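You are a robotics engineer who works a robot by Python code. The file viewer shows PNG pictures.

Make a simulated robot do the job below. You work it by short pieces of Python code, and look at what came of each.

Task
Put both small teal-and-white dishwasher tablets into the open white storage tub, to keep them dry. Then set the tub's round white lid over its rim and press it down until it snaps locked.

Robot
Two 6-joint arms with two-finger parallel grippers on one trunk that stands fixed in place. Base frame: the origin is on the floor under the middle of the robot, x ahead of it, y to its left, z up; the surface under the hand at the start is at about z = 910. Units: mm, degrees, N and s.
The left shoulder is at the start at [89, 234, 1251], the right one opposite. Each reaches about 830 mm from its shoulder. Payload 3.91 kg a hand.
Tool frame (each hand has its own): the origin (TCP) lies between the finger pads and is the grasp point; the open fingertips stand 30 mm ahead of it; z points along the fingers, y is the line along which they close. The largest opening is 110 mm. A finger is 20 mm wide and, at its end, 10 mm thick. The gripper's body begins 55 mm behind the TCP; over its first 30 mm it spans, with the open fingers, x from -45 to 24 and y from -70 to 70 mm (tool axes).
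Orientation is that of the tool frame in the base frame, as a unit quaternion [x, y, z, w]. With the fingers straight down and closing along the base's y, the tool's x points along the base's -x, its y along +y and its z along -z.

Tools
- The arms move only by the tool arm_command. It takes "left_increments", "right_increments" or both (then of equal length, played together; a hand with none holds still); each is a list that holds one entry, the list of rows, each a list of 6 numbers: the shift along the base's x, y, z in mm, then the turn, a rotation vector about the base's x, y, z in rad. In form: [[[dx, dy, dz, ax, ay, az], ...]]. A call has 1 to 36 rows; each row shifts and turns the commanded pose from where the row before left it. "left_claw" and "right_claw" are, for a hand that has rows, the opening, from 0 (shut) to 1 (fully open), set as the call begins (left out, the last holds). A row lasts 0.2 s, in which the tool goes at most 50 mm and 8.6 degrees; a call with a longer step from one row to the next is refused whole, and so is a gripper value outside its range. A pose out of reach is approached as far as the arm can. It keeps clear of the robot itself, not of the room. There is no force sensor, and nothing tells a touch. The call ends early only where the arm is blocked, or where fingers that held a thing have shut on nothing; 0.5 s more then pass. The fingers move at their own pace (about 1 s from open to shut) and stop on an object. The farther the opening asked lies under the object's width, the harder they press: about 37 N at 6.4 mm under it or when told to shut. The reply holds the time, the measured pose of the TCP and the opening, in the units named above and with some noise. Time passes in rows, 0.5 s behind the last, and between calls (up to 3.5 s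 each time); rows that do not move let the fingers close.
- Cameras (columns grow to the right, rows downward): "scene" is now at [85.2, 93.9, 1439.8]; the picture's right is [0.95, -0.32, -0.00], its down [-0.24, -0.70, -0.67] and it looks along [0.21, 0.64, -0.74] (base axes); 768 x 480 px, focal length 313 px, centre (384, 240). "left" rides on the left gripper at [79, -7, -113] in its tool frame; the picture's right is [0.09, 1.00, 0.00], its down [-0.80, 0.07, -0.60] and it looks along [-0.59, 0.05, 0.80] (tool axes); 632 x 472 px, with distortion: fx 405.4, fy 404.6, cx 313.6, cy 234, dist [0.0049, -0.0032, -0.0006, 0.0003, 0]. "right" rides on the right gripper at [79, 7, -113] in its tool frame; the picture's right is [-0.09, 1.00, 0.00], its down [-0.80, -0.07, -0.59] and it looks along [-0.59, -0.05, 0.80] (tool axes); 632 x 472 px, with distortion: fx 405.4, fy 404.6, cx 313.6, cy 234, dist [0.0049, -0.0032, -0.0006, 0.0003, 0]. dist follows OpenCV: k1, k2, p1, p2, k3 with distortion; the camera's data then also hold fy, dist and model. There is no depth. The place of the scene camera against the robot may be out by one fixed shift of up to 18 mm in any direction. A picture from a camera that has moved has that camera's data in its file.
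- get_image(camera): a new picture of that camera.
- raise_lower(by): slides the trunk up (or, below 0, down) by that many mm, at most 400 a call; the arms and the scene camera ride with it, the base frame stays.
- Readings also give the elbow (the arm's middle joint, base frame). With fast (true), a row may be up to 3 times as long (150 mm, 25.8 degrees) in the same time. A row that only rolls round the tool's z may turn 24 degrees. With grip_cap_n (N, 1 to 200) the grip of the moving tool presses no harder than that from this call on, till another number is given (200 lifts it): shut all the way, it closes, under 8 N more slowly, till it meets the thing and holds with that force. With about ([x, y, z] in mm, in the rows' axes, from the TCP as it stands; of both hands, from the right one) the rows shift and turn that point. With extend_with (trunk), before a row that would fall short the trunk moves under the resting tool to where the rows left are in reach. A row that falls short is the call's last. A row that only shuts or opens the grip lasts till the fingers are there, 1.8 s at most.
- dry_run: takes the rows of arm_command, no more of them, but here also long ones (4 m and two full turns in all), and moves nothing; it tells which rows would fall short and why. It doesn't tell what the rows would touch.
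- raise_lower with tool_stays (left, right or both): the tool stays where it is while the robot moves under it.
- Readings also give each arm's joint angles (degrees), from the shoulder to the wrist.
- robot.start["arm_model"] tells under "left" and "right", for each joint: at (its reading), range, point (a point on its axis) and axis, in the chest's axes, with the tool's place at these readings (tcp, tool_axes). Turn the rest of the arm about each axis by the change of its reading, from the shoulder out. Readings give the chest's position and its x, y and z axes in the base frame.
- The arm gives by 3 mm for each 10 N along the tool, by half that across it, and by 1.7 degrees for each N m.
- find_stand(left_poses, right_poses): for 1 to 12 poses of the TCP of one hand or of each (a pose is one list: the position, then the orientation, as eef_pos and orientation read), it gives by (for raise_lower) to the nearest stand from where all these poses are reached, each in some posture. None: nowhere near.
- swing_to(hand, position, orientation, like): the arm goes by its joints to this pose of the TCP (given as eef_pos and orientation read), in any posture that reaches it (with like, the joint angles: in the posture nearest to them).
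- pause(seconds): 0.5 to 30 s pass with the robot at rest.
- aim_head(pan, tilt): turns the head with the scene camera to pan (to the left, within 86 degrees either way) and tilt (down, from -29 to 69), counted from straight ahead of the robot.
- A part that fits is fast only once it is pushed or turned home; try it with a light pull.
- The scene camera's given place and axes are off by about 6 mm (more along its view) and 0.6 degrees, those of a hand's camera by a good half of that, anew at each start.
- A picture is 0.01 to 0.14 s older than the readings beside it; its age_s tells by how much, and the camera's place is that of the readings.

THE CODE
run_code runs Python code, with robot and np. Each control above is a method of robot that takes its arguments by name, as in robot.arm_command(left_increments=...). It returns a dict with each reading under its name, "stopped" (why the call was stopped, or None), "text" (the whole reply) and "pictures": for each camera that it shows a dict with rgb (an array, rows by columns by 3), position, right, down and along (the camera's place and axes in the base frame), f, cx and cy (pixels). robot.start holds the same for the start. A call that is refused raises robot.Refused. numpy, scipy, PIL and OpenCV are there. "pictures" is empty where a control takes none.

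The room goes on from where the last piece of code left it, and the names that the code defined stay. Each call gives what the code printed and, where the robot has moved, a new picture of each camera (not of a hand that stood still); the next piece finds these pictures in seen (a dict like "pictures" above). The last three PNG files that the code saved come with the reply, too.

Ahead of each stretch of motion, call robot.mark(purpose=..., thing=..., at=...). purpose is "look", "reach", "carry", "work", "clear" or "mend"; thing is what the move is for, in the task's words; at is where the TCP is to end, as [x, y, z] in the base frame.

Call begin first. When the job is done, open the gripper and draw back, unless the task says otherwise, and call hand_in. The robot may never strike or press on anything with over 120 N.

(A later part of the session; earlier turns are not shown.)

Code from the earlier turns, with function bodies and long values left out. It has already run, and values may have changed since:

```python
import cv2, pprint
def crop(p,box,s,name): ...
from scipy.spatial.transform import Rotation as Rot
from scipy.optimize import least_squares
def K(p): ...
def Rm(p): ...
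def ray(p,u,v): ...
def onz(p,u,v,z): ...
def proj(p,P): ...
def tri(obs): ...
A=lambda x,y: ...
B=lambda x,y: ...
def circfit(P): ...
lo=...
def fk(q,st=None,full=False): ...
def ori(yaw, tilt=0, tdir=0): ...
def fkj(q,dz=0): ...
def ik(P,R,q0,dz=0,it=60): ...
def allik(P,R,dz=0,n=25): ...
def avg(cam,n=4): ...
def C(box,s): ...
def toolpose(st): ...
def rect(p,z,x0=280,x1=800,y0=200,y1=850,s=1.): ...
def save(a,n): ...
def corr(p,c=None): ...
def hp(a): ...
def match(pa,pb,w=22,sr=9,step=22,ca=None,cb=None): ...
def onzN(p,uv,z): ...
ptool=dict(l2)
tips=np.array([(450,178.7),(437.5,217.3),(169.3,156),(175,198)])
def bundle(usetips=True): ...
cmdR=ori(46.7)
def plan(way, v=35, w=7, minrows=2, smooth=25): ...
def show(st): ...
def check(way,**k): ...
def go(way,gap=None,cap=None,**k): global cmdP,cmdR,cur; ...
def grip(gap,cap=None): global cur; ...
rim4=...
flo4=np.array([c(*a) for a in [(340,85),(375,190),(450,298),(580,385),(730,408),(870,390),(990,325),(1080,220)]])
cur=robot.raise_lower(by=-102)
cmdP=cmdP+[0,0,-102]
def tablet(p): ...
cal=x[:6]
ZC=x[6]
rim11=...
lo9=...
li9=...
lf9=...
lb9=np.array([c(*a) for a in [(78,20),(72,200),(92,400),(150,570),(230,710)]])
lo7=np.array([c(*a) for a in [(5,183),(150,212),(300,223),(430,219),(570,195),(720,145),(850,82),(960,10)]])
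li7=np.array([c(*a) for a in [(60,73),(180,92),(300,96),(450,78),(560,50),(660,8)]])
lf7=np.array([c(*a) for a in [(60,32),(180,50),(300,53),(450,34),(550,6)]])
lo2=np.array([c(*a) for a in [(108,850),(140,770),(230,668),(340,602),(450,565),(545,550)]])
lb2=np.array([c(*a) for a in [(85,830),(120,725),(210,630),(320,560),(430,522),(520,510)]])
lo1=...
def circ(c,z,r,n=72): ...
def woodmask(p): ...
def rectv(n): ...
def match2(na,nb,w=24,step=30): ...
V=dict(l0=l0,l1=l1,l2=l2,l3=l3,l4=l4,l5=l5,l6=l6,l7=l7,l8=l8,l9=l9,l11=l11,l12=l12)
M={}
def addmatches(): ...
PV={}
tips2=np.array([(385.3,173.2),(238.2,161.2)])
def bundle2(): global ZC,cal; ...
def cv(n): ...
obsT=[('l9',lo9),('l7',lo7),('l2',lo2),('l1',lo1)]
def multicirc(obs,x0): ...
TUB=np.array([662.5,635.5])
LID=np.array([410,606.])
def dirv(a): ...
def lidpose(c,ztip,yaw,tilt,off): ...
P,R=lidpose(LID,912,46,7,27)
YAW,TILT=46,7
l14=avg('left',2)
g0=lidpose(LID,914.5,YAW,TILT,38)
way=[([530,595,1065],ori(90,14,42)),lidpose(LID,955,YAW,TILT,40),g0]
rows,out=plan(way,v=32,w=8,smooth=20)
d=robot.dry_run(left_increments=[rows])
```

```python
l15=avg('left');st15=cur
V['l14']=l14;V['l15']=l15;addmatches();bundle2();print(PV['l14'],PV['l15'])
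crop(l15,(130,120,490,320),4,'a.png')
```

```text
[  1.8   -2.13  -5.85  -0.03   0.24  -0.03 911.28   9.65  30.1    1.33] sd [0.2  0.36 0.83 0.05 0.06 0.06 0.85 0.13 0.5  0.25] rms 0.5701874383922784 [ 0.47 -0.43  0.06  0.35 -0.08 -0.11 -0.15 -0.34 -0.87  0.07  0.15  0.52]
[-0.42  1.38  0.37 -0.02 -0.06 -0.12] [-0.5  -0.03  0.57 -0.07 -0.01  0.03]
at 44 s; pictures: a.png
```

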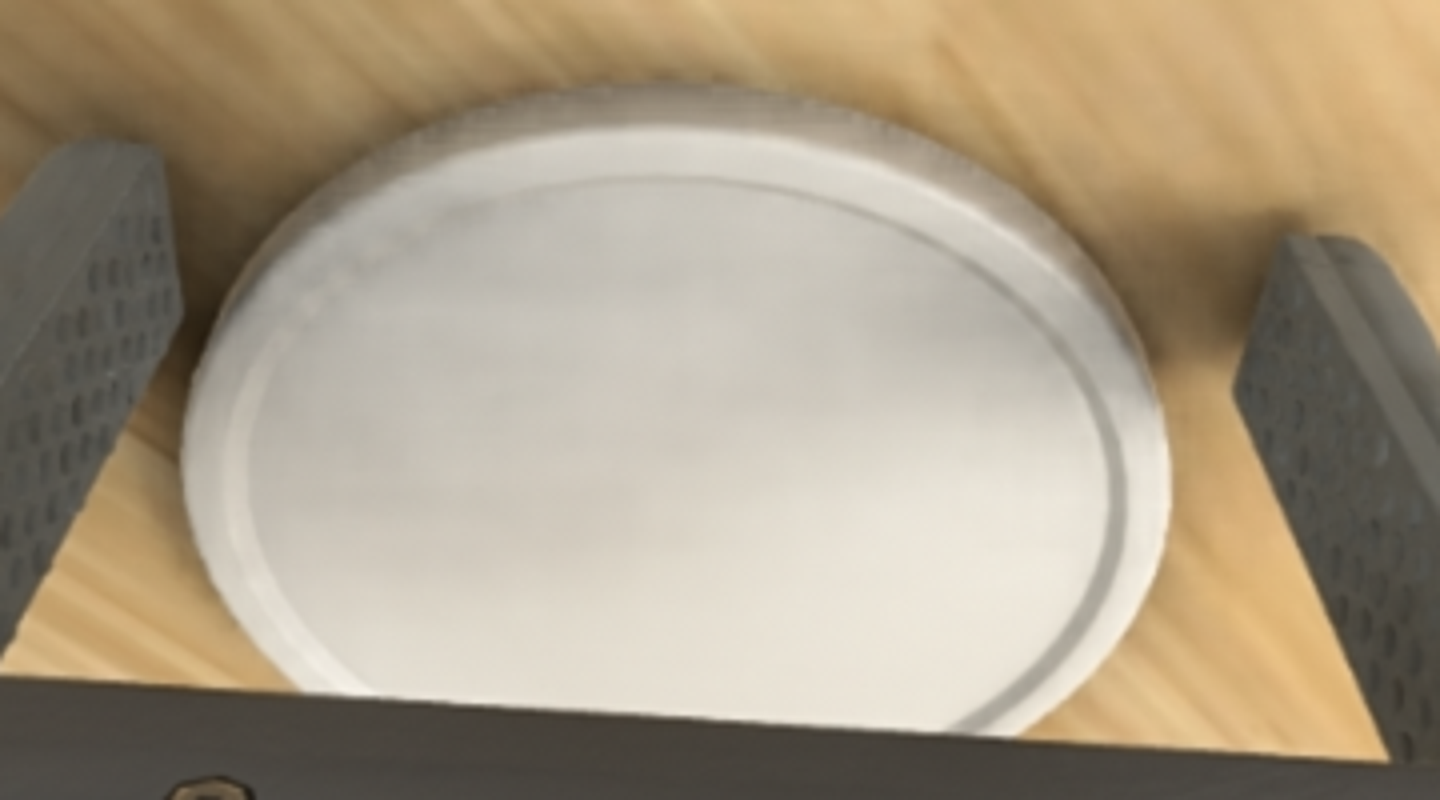

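```python
c=C((130,120),4)
lo15=np.array([c(*a) for a in [(298,688),(235,615),(193,535),(181,455),(197,370),(1160,410),(1171,480),(1158,565),(1110,650),(1025,735)]])
lb15=np.array([c(*a) for a in [(235,285),(300,205),(400,138),(520,96),(660,82),(800,92),(920,133),(1020,195),(1100,280)]])
lt15=np.array([c(*a) for a in [(400,180),(520,140),(660,124),(800,138),(920,181),(1020,245)]])
li15=np.array([c(*a) for a in [(660,176),(800,191),(920,235),(1020,300),(1100,390),(1128,500),(1108,600),(1050,685),(990,732),(222,470),(245,575),(335,688),(240,375)]])
print('top',multicirc([('l15',lo15),('l9',lo9[4:]),('l7',lo7[:6])],[410,606,920,56]))
print('top all',multicirc([('l15',np.r_[lo15,lt15]),('l9',lo9),('l7',lo7),('l2',lo2)],[410,606,920,56]))
print('inner',multicirc([('l15',li15),('l9',li9),('l7',li7)],[410,606,920,51]))
print('bot',multicirc([('l15',lb15),('l9',lb9),('l2',lb2)],[410,606,910,56]))
def toolfromcam(p):
    R=Rot.from_matrix(Rm(p).T@Rm(corr(ptool)));return p['position']-R.apply(corr(ptool)['position']),R
P,R=toolfromcam(cv('l15'));print(P,np.degrees((R*cmdR.inv()).as_rotvec()))
for t in [(10,55,30),(-10,55,30),(10,-55,30),(-10,-55,30)]:
    w=P+R.apply(t);print(t,w,(w[:2]-LID)@dirv(YAW)[:2],(w[:2]-LID)@dirv(YAW+90)[:2])
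```

```text
top (array([410.51, 606.07, 919.4 ,  57.19]), np.float64(0.24))
top all (array([410.36, 606.11, 919.67,  57.04]), np.float64(0.38))
inner (array([410.46, 605.87, 920.6 ,  52.24]), np.float64(0.28))
bot (array([410.92, 606.08, 910.69,  57.15]), np.float64(0.24))
[380.28 578.04 945.73] [ 0.06 -0.11 -0.21]
(10, 55, 30) [336.54 611.93 914.69] -46.7638091749751 56.96464962633405
(-10, 55, 30) [350.37 626.16 917.17] -26.91825252886745 56.8943955423972
(10, -55, 30) [415.39 535.23 914.76] -47.16109754052824 -53.034614817668874
(-10, -55, 30) [429.23 549.46 917.24] -27.315540894420586 -53.104868901605734
at 44 s; pictures: none, as the robot has not moved
```

```python
LID=np.array([410.5,606.])
go([(cmdP+10*dirv(YAW)-2.3*dirv(YAW+90)+[0,0,-3.2],cmdR)],minrows=3)
l16=avg('left',2);st16=cur
grip(92,12)
l17=avg('left',2);st17=cur
crop(l16,(130,120,490,320),4,'a.png');crop(l17,(130,120,490,320),4,'b.png')
```

```text
t 45.0 P [390.1 582.7 940.6] dP [ 0.44  1.07 -0.48] dR [ 0.15 -0.04  0.15] gap 109.6 q [-6.2, 75.6, 0.0, 98.0, -110.8, 81.6, -127.0] chest [4.5, 3.4, 1245.8] stopped None
t 45.8 P [390.1 582.8 940.5] dP [ 0.44  1.17 -0.58] dR [-0.04  0.13 -0.01] gap 108.2 q [-6.1, 75.6, 0.0, 97.9, -110.7, 81.7, -127.2] chest [4.5, 3.5, 1245.8] stopped None
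at 46 s; pictures: scene, left, a.png, b.png
```

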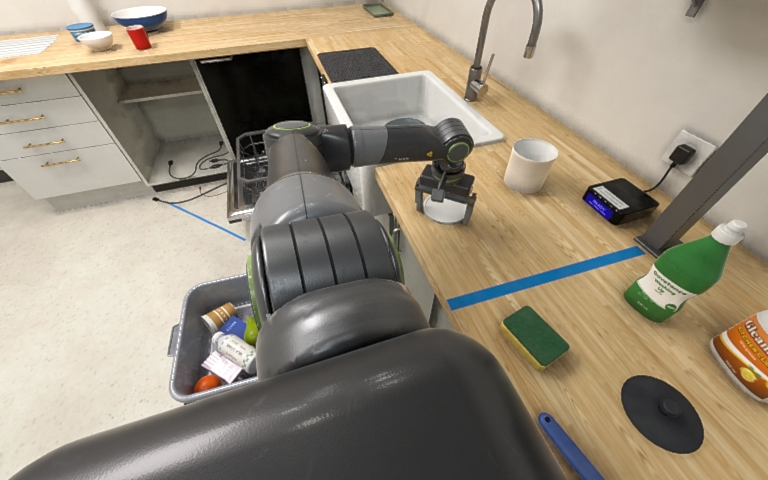

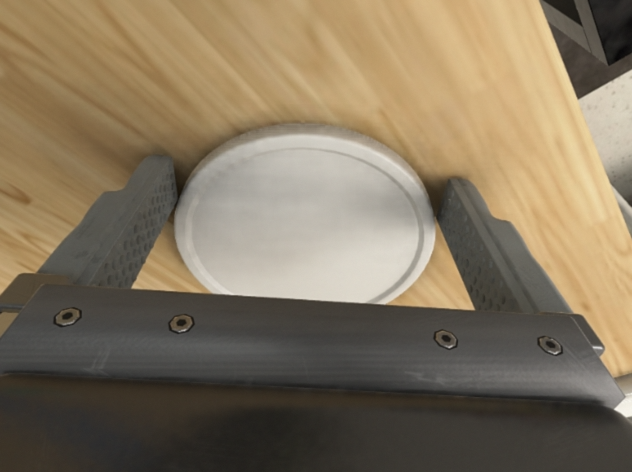

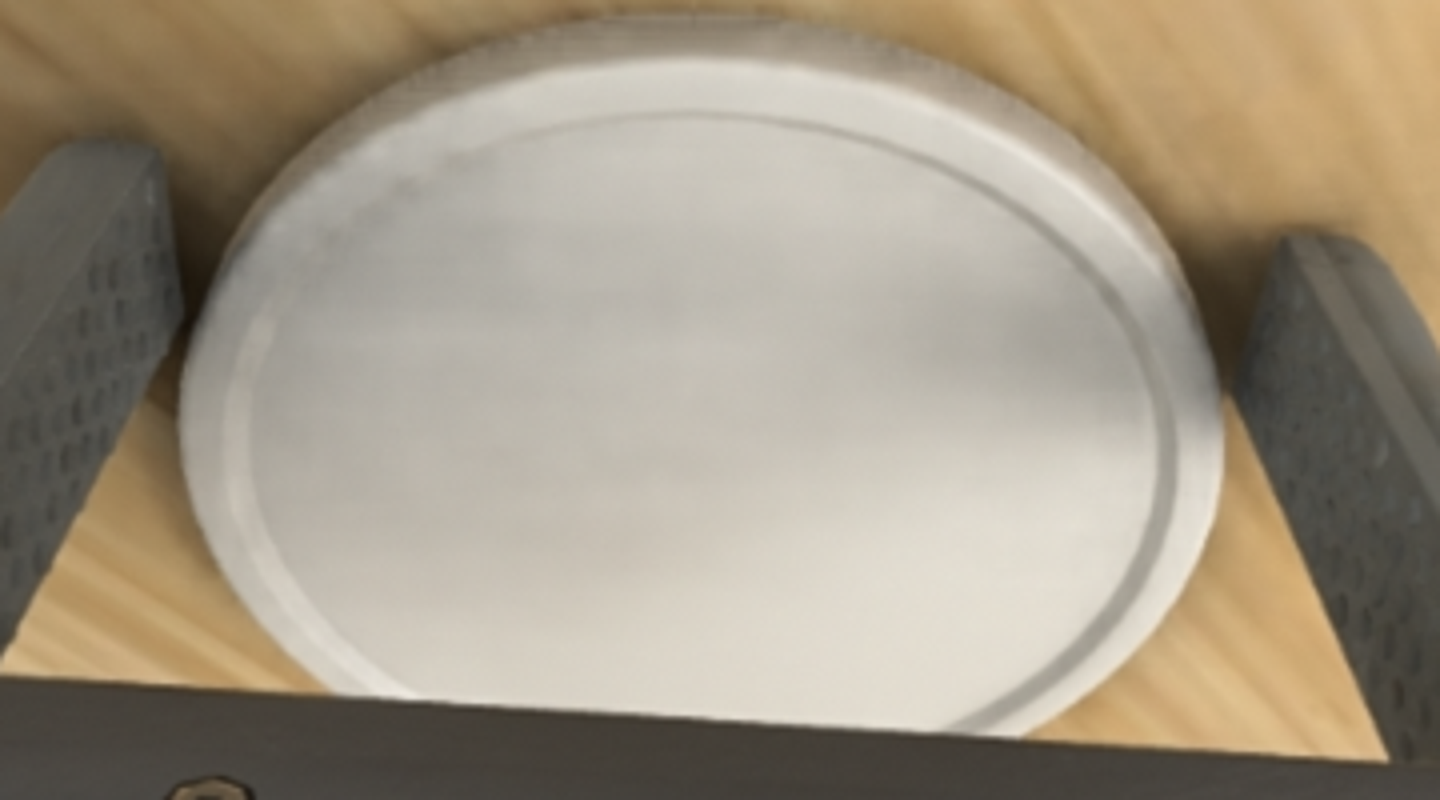

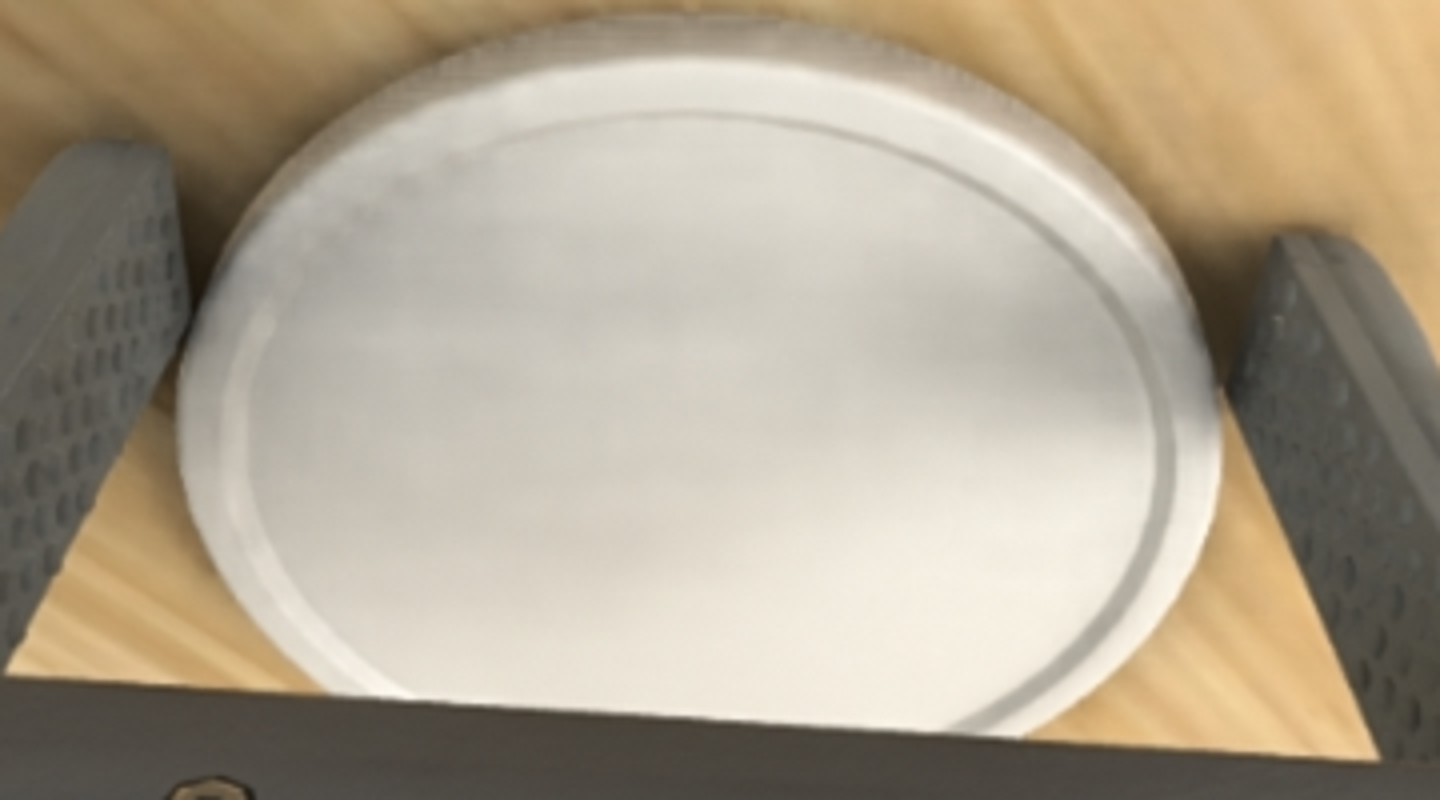

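```python
robot.mark(purpose="carry",thing="round white lid",at=lidpose(TUB,1010,YAW,TILT,26)[0].round().tolist())
go([(cmdP+[0,0,18],cmdR)],v=12)
l18=avg('left',2);st18=cur
crop(l18,(130,120,490,320),4,'a.png')
```

```text
t 47.0 P [389.8 583.  958.9] dP [ 0.14  1.37 -0.18] dR [-0.    0.03  0.1 ] gap 108.2 q [-6.3, 78.9, 0.0, 98.8, -107.6, 81.4, -126.2] chest [4.7, 3.5, 1245.8] stopped None
at 47 s; pictures: scene, left, a.png
```

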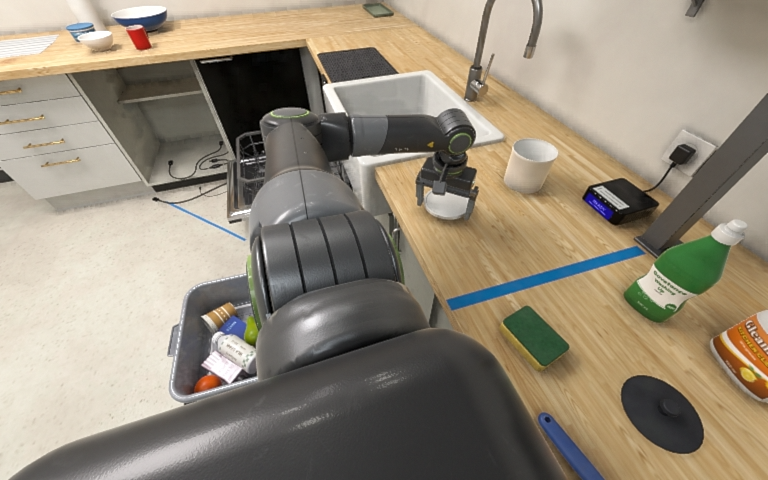

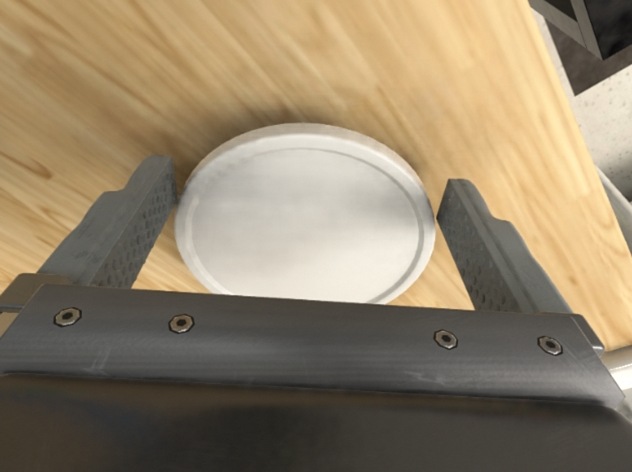

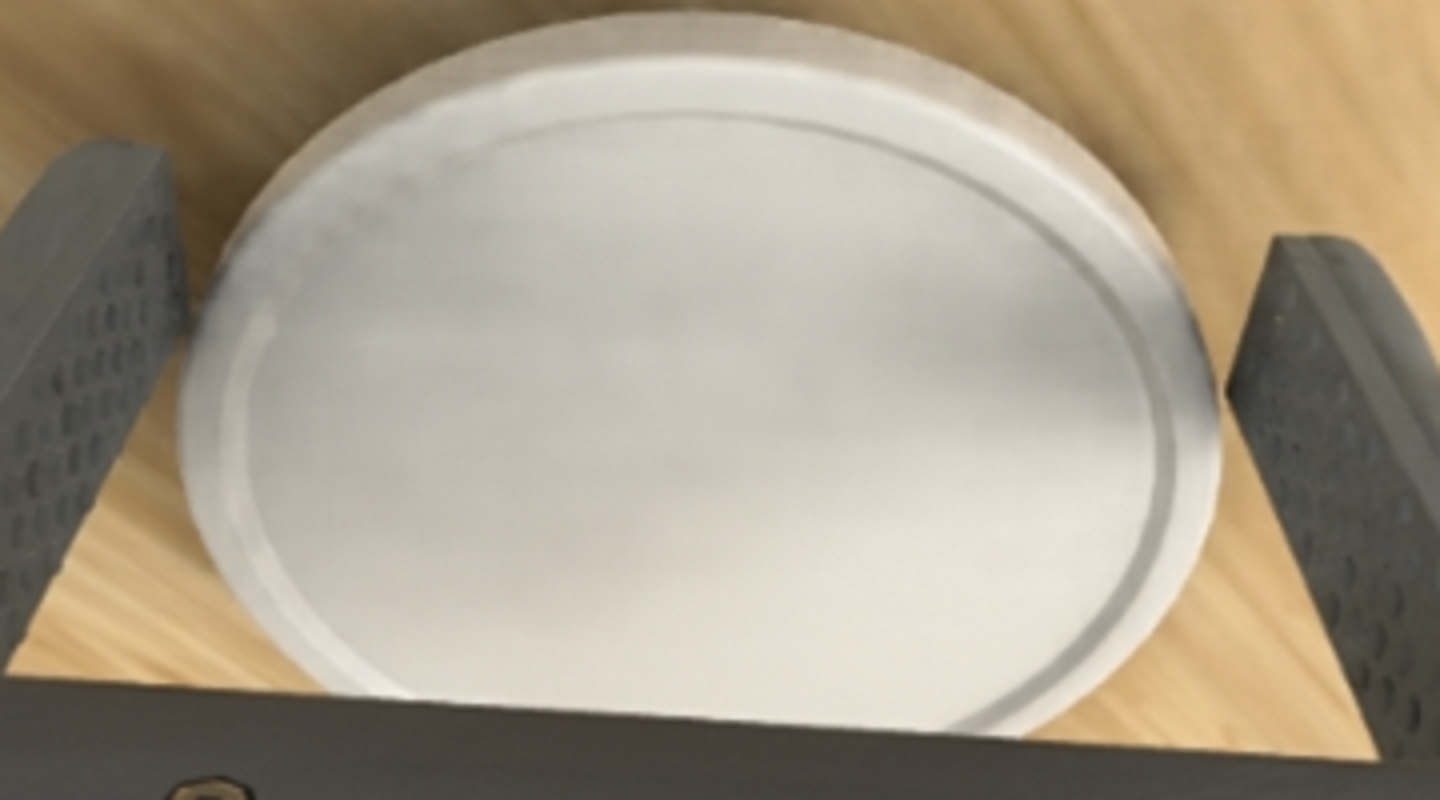

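```python
way=[([415,584,1010],cmdR),([495,594,1072],cmdR),([642,612,1066],cmdR)]
check(way,v=24,smooth=20)
rows,out=plan(way,v=24,smooth=20)
d=robot.dry_run(left_increments=[rows])
if 'fall short' not in d['text']:
    go(way,v=24,smooth=20)
    l19=avg('left');st19=cur;sc19=avg('scene')
    crop(l19,(130,20,490,320),4,'a.png');crop(sc19,(490,110,590,210),10,'b.png')
```

```text
[390. 582. 959.] [  -7.   79.    0.   99. -107.   81. -126.] 0.0
[393. 582. 966.] [  -6.   80.    0.   99. -107.   82. -126.] 0.0
[400. 583. 980.] [  -4.   80.    0.   98. -106.   84. -126.] 0.0
[ 411.  584. 1001.] [   0.   81.    0.   97. -105.   87. -127.] 0.0
[ 426.  585. 1018.] [   6.   79.    0.   95. -106.   92. -128.] 0.0
[ 444.  588. 1033.] [  12.   76.    0.   92. -109.   98. -130.] 0.0
[ 463.  590. 1047.] [  19.   73.    0.   88. -113.  103. -133.] 0.0
[ 482.  592. 1061.] [  25.   70.    0.   84. -117.  107. -135.] 0.0
[ 502.  595. 1070.] [  31.   66.    0.   79. -122.  110. -139.] 0.0
[ 525.  598. 1071.] [  36.   62.    0.   73. -128.  111. -143.] 0.0
[ 548.  601. 1070.] [  41.   59.    0.   67. -134.  111. -147.] 0.0
[ 572.  603. 1069.] [  47.   56.    0.   59. -140.  110. -151.] 0.0
[ 595.  606. 1068.] [  52.   53.    0.   50. -145.  107. -155.] 0.0
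[ 619.  609. 1067.] [  59.   51.    0.   39. -151.  102. -159.] 0.0
[ 634.  611. 1066.] [  65.   49.    0.   29. -155.   98. -162.] 0.0
[ 642.  612. 1066.] [  69.   48.    0.   21. -158.   94. -164.] 0.0
every row is in reach
t 50.6 P [ 642.7  616.2 1068.1] dP [0.7 4.2 2.1] dR [-0.04  0.13 -0.01] gap 108.2 q [71.2, 48.4, 0.0, 17.4, -159.1, 92.2, -165.4] chest [5.4, 3.4, 1246.8] stopped None
at 51 s; pictures: scene, left, a.png, b.png
```

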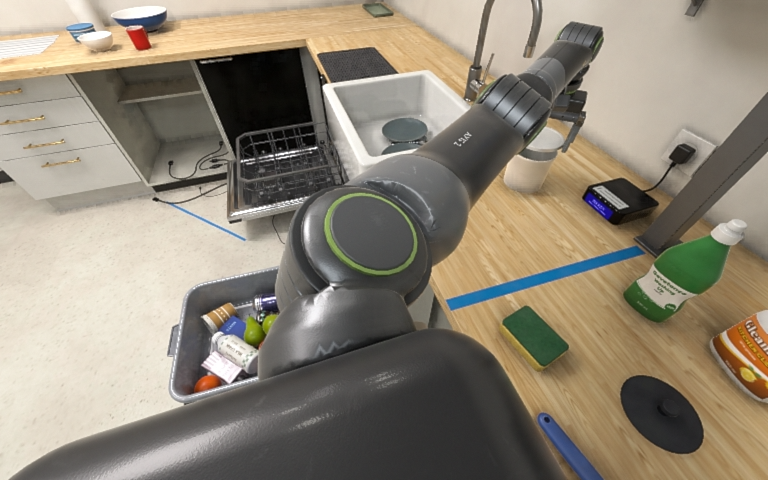

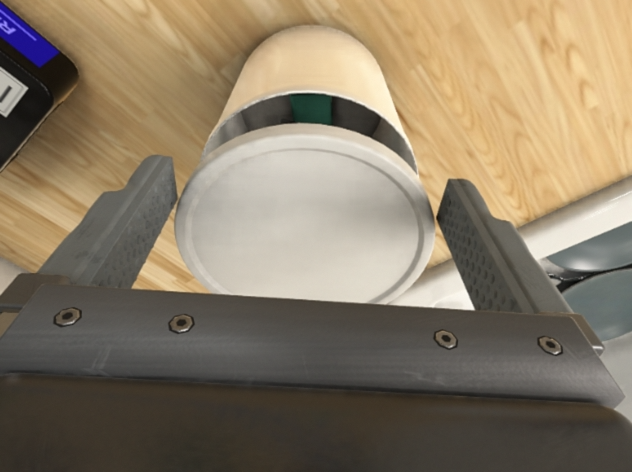

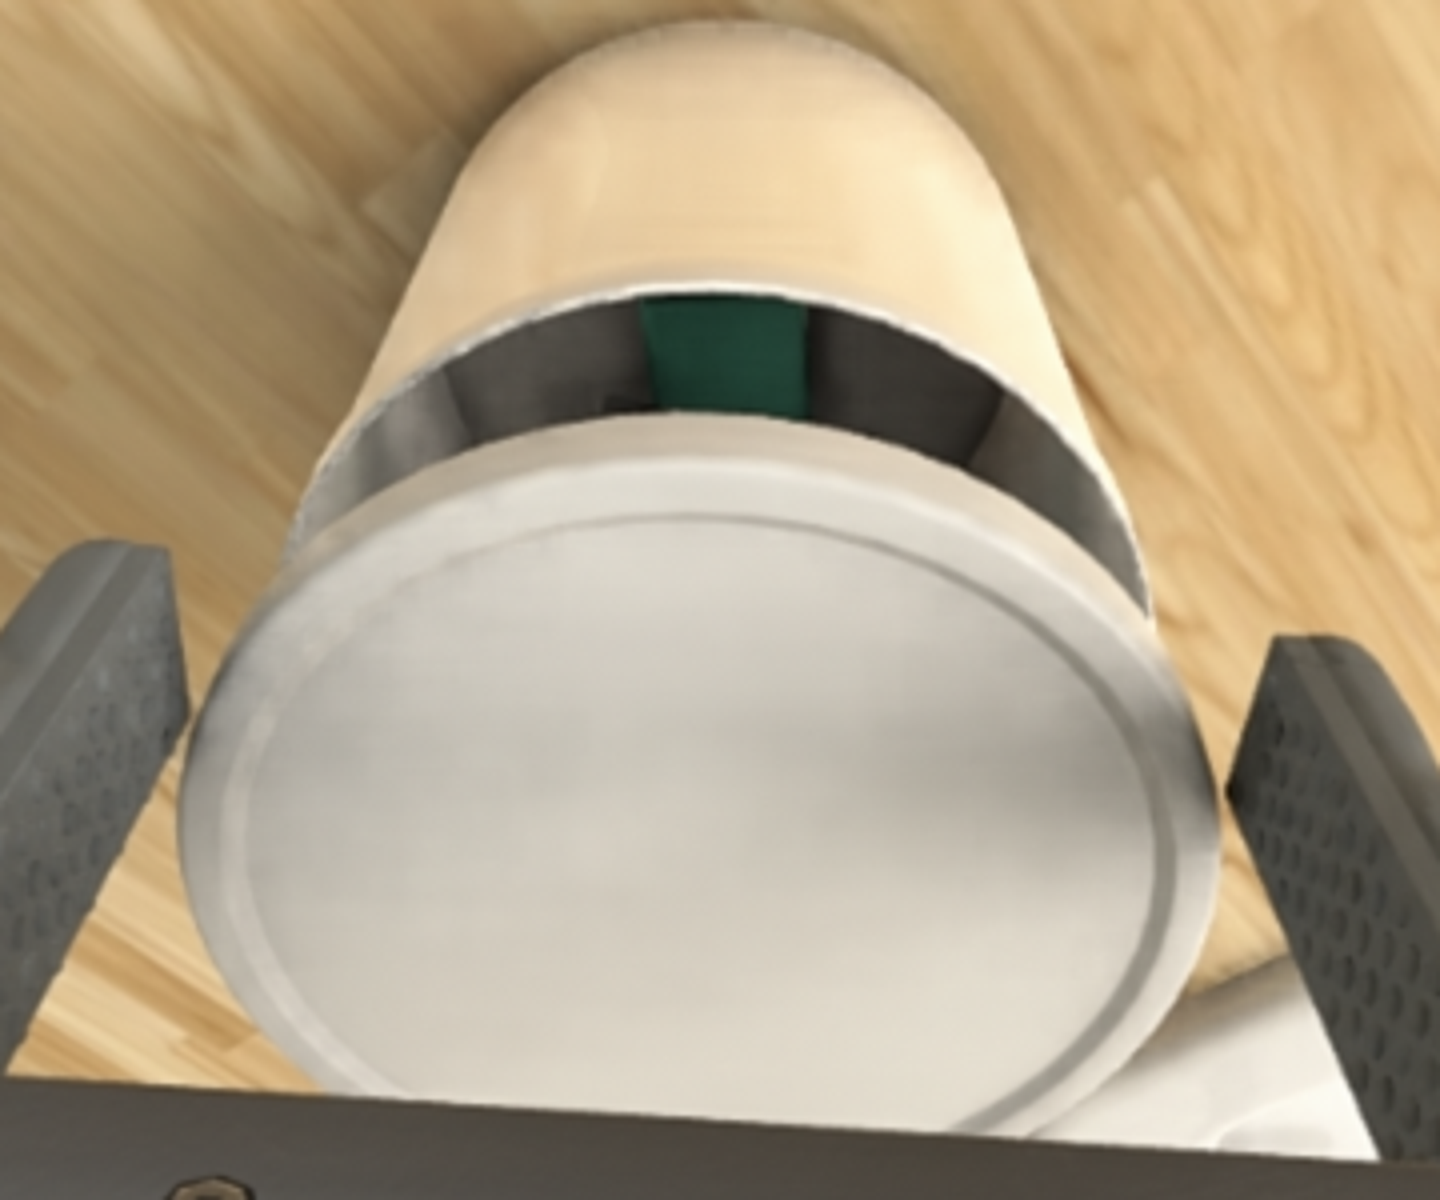

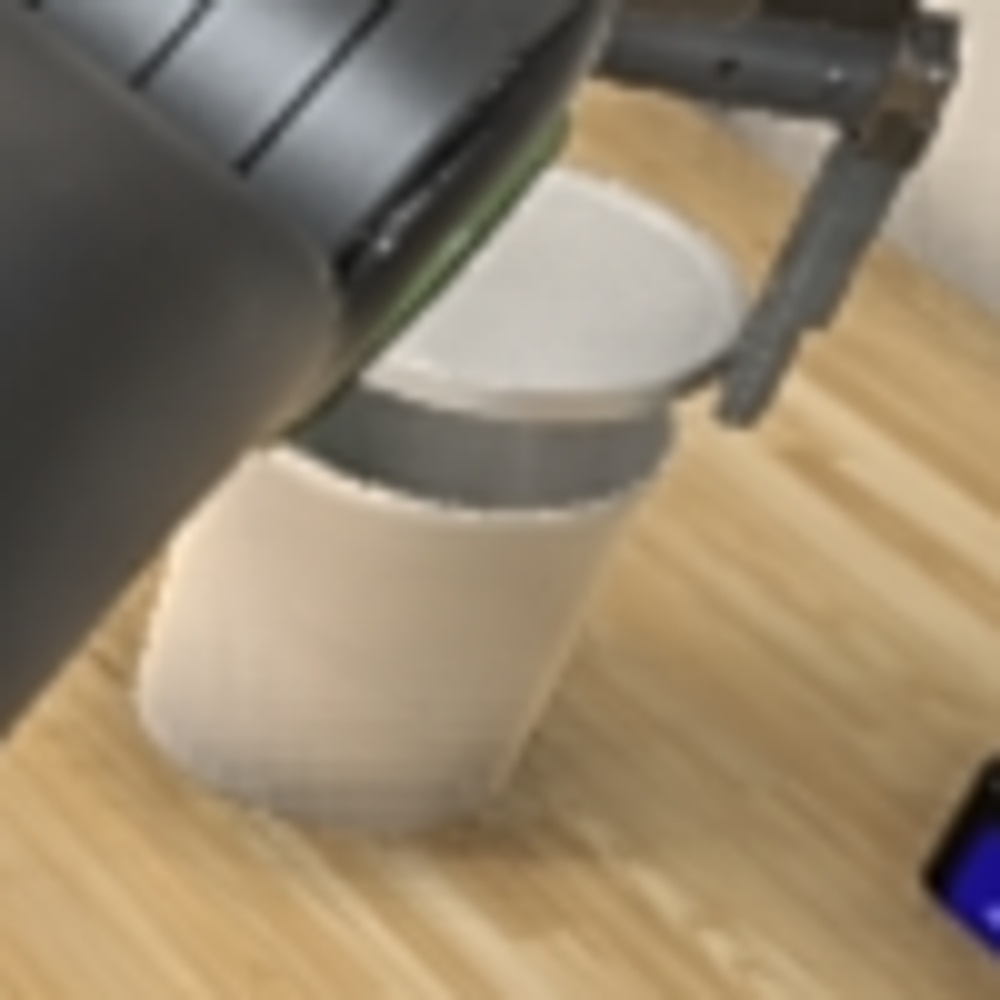

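```python
V['l19']=l19;V['l17']=l17;addmatches();bundle2();print(PV['l19'],PV['l17'])
c=C((130,20),4)
rim19=np.array([c(*a) for a in [(283,558),(315,470),(400,385),(500,323),(610,290),(720,282),(830,295),(940,335),(1030,395),(1100,472),(1140,555),(1153,610)]])
bot19=np.array([c(*a) for a in [(480,145),(540,82),(620,36),(730,17),(830,33),(910,78),(970,142)]])
lb19=np.array([c(*a) for a in [(300,553),(380,490),(480,444),(590,417),(700,411),(810,421),(920,450),(1020,502),(1120,585)]])
lo19=np.array([c(*a) for a in [(325,1090),(240,1000),(190,900),(178,820),(192,735),(1212,780),(1220,860),(1195,965),(1130,1060),(1040,1135)]])
print('rim',multicirc([('l4',rim4),('l11',rim11),('l19',rim19)],[665,639,1010,54]))
p=cv('l19')
print('bot',circfit(onzN(p,bot19,ZC)))
for z in (1012,1014,1016,1018): print(z,circfit(onzN(p,rim19,z)),circfit(onzN(cv('l4'),rim4,z))[0],circfit(onzN(cv('l11'),rim11,z))[0])
c=C((245,5),4)
flo11=np.array([c(*a) for a in [(420,170),(368,265),(350,380),(375,500),(440,595),(540,655),(650,670),(760,648),(860,585),(920,495)]])
bot11=np.array([c(*a) for a in [(570,60),(660,45),(760,62),(850,113),(920,190),(955,270)]])
print('floor',multicirc([('l4',flo4),('l11',flo11)],[665,639,912,48]),'bot',multicirc([('l19',bot19),('l11',bot11)],[665,639,912,48]))
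P17,R17=toolfromcam(cv('l17'));P19,R19=toolfromcam(p)
print('lid at grasp',circfit(onzN(cv('l17'),lb19,ZC)),circfit(onzN(cv('l17'),lo19,ZC+8.2)))
Lt=R17.inv().apply(np.r_[circfit(onzN(cv('l17'),lo19,ZC+8.2))[0][:2],ZC]-P17);Ln=R17.inv().apply([0,0,1])
print('lid in tool',Lt,'now',P19+R19.apply(Lt),np.degrees(R19.apply(Ln)[:2]),P19,P17)
```

```text
[  1.83  -2.14  -5.73  -0.03   0.25  -0.02 911.07   9.64  30.09   1.29] sd [0.19 0.35 0.8  0.04 0.05 0.06 0.84 0.14 0.49 0.24] rms 0.5692082532943944 [ 0.49 -0.4   0.06  0.38 -0.11 -0.15 -0.18 -0.38 -0.96  0.08  0.2   0.5 ]
[ 0.11  0.24 -1.07 -0.01  0.08  0.01] [0.1  0.51 0.61 0.06 0.06 0.02]
rim (array([ 661.89,  635.45, 1015.46,   53.28]), np.float64(0.77))
bot (array([661.08, 636.35,  49.28]), np.float64(0.22178971473915254))
1012 (array([662.  , 637.37,  54.28]), np.float64(0.43823318512912834)) [664.82 637.78  54.3 ] [661.41 637.23  54.26]
1014 (array([660.97, 636.21,  53.61]), np.float64(0.43279343404463333)) [663.71 636.53  53.58] [661.71 636.19  53.61]
1016 (array([659.94, 635.05,  52.94]), np.float64(0.42735368295180365)) [662.61 635.28  52.86] [662.01 635.15  52.97]
1018 (array([658.91, 633.89,  52.26]), np.float64(0.4219139319735703)) [661.5  634.03  52.14] [662.3  634.11  52.33]
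floor (array([662.26, 634.41, 920.11,  47.22]), np.float64(0.46)) bot (array([661.75, 637.01, 910.27,  49.94]), np.float64(0.15))
lid at grasp (array([411.4 , 604.43,  56.22]), np.float64(0.12676526269081023)) (array([412.62, 606.09,  57.06]), np.float64(0.7053335563191752))
lid in tool [-28.31   0.03  33.93] now [ 665.5   640.77 1037.39] [0.04 0.15] [ 643.06  617.72 1067.69] [390.19 582.92 941.29]
at 51 s; pictures: none, as the robot has not moved
```

```python
from scipy.ndimage import map_coordinates,gaussian_filter
def edges(p,cen,z,r,angs,span=2.5,sign=0):
    im=gaussian_filter(np.asarray(p['rgb'],float),(.6,.6,0));out=[]
    for a in angs:
        rr=np.arange(r-span,r+span,.05)
        uv=proj(p,np.c_[cen[0]+rr*np.cos(np.radians(a)),cen[1]+rr*np.sin(np.radians(a)),np.full(len(rr),z)])
        g=np.gradient(np.array([map_coordinates(im[...,k],[uv[:,1],uv[:,0]],order=3) for k in range(3)]),axis=1)
        s=np.linalg.norm(g,axis=0) if sign==0 else sign*g.sum(0)
        i=s.argmax()
        if 0<i<len(rr)-1: out.append(uv[i])
    return np.array(out)
def rfit(P):
    P=np.asarray(P)[:,:2];f=lambda q:np.linalg.norm(P-q[:2],axis=1)-q[2]
    r=least_squares(f,circfit(P)[0],loss='cauchy',f_scale=.2);return r.x,np.median(np.abs(r.fun)).round(2)
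side=np.r_[np.arange(48,105,2),-np.arange(48,105,2)]+YAW
near=np.arange(130,231,3)+YAW
ring=np.r_[np.arange(48,215,3)]+YAW
def lidfit(p,cen,zb):
    e1=edges(p,cen,zb+8.2,57.2,side);e2=edges(p,cen,zb,57.2,near,2);e3=edges(p,cen,zb+9.5,52.2,ring,2.5,+1)
    print(' side',rfit(onzN(p,e1,zb+8.2)),'\n near bottom',rfit(onzN(p,e2,zb)),'\n ring',rfit(onzN(p,e3,zb+9.5)));return e1,e2,e3
print('l15');lidfit(cv('l15'),LID,ZC)
print('l17');lidfit(cv('l17'),[411.5,605.5],ZC)
print('l19');E=lidfit(cv('l19'),[665,640.5],1037.4)
e=edges(cv('l19'),[661,636.2],1014,52.6,np.arange(115,246,3)+YAW,2,+1);print('tub inner',rfit(onzN(cv('l19'),e,1014)))
im=cv2.resize(np.clip(l19['rgb'],0,255).astype(np.uint8)[20:320,130:490],None,fx=3,fy=3,interpolation=cv2.INTER_CUBIC)
for q in np.concatenate([*E,e]): cv2.circle(im,(int((q[0]-129.5)*3),int((q[1]-19.5)*3)),2,(255,0,0),-1)
save(im,'a.png')
```

```text
l15
 side (array([410.51, 605.99,  57.  ]), np.float64(0.06)) 
 near bottom (array([411.23, 606.74,  57.76]), np.float64(0.07)) 
 ring (array([410.16, 605.45,  51.9 ]), np.float64(0.04))
l17
 side (array([412.14, 605.33,  57.  ]), np.float64(0.06)) 
 near bottom (array([412.55, 605.73,  57.62]), np.float64(0.04)) 
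 ring (array([411.75, 604.65,  51.95]), np.float64(0.05))
l19
 side (array([665.15, 639.99,  57.1 ]), np.float64(0.07)) 
 near bottom (array([665.15, 640.1 ,  57.15]), np.float64(0.04)) 
 ring (array([664.67, 639.57,  51.85]), np.float64(0.04))
tub inner (array([661.27, 636.83,  53.16]), np.float64(0.06))
at 51 s; pictures: a.png
```

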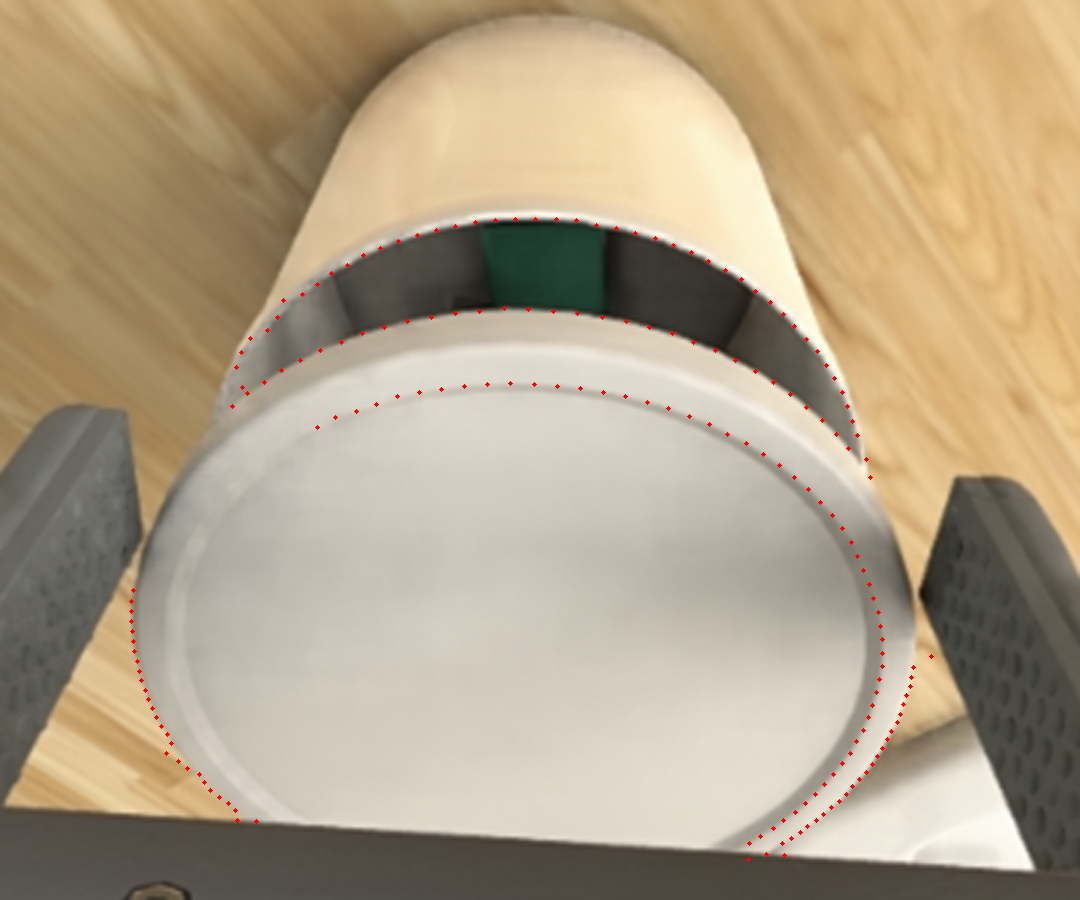

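```python
go([(cmdP+[-3.8,-2.7,-18],cmdR)],v=10)
l20=avg('left');st20=cur
V['l20']=l20;addmatches();bundle2();print(PV['l19'],PV['l20'])
P19,R19=toolfromcam(cv('l19'));P20,R20=toolfromcam(cv('l20'))
Lt=R19.inv().apply(np.array([665.15,640.05,1037.4])-P19)
Lw=P20+R20.apply(Lt);print('lid',Lw,np.degrees(R20.apply(Ln)[:2]));lidfit(cv('l20'),Lw,Lw[2])
for n in ('l19','l20'):
    e=edges(cv(n),[661.1,636.4],ZC,49.3,np.arange(125,236,3)+YAW,3);print('tub bottom',rfit(onzN(cv(n),e,ZC)),np.median(np.linalg.norm(onzN(cv(n),e,ZC)[:,:2]-[661.1,636.4],axis=1)))
print(circfit(onzN(cv('l19'),rim19,1014)))
crop(l20,(130,20,490,320),4,'a.png')
```

```text
t 52.0 P [ 639.9  614.2 1047.9] dP [ 1.7  4.9 -0.1] dR [-0.04  0.13 -0.01] gap 108.1 q [65.7, 48.1, 0.0, 24.2, -156.3, 93.8, -163.2] chest [5.4, 3.3, 1246.8] stopped None
[  1.85  -2.12  -5.79  -0.03   0.26  -0.02 911.03   9.64  30.1    1.31] sd [0.18 0.35 0.79 0.04 0.05 0.06 0.83 0.13 0.49 0.24] rms 0.5562108317437964 [ 0.49 -0.41  0.07  0.37 -0.09 -0.13 -0.15 -0.36 -0.92  0.07  0.17  0.51]
[ 0.08  0.16 -1.01  0.01  0.09  0.  ] [ 0.35  0.06 -0.88 -0.03  0.02  0.04]
lid [ 661.81  636.29 1018.11] [0.02 0.1 ]
 side (array([661.91, 636.33,  57.07]), np.float64(0.07)) 
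 near bottom (array([662.02, 636.43,  57.32]), np.float64(0.04)) 
 ring (array([661.37, 635.74,  51.88]), np.float64(0.04))
tub bottom (array([662.36, 637.56,  50.49]), np.float64(0.03)) 48.94999999999988
tub bottom (array([662.38, 637.54,  50.42]), np.float64(0.04)) 48.89999999999991
(array([660.99, 636.16,  53.6 ]), np.float64(0.43240921359460316))
at 52 s; pictures: scene, left, a.png
```

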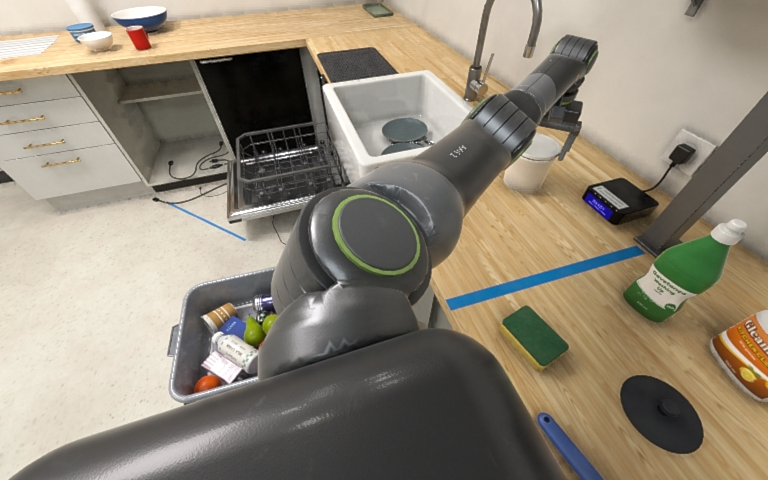

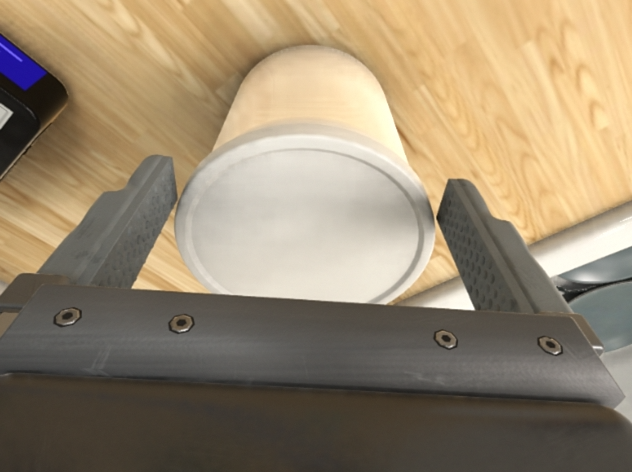

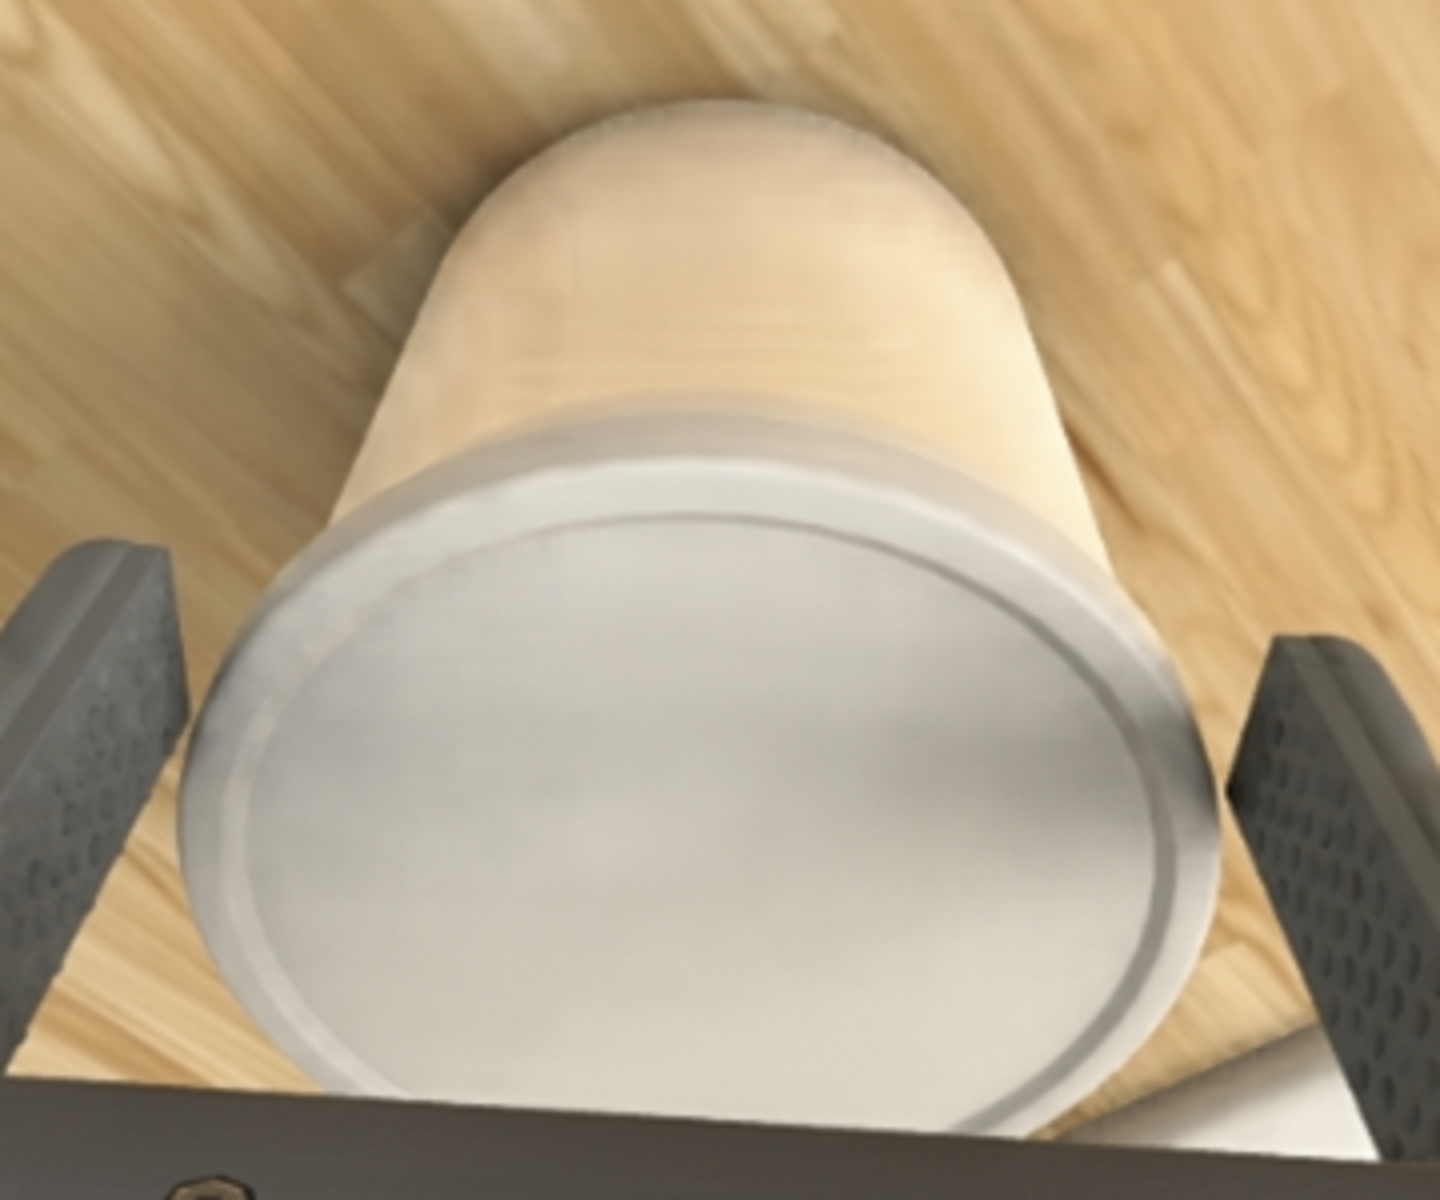

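```python
go([(cmdP+[-.4,.3,-9],cmdR)],v=6)
l21=avg('left');st21=cur
V['l21']=l21;addmatches();bundle2();print(PV['l21'])
P21,R21=toolfromcam(cv('l21'))
Lw=P21+R21.apply(Lt);print('lid',Lw,np.degrees(R21.apply(Ln)[:2]));lidfit(cv('l21'),Lw,Lw[2])
for n in ('l20','l21'):
    e=edges(cv(n),[661.1,636.4],ZC,49.3,np.arange(125,236,3)+YAW,3);print('tub bottom',rfit(onzN(cv(n),e,ZC)),np.median(np.linalg.norm(onzN(cv(n),e,ZC)[:,:2]-[661.1,636.4],axis=1)))
crop(l21,(130,20,490,320),4,'a.png')
```

```text
t 53.2 P [ 639.8  611.9 1041.4] dP [2.  2.3 2.4] dR [ 0.77 -0.03  0.07] gap 108.2 q [64.7, 47.7, 0.0, 25.0, -156.5, 93.1, -162.7] chest [7.0, 2.6, 1246.2] stopped None
[  1.89  -2.11  -5.85  -0.04   0.27  -0.03 911.07   9.65  30.1    1.33] sd [0.18 0.35 0.79 0.04 0.05 0.05 0.83 0.13 0.49 0.23] rms 0.5366037704085819 [ 0.47 -0.45  0.08  0.34 -0.08 -0.08 -0.13 -0.32 -0.91  0.06  0.12  0.53]
[ 1.28  0.16 -0.02  0.    0.14  0.01]
lid [ 662.    635.73 1012.18] [-0.13 -0.64]
 side (array([663.  , 637.44,  57.01]), np.float64(0.12)) 
 near bottom (array([661.6 , 635.03,  56.7 ]), np.float64(0.05)) 
 ring (array([662.93, 635.12,  53.34]), np.float64(0.15))
tub bottom (array([662.42, 637.48,  50.46]), np.float64(0.04)) 48.94999999999975
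tub bottom (array([662.53, 637.46,  50.4 ]), np.float64(0.05)) 48.7999999999999
at 53 s; pictures: scene, left, a.png
```

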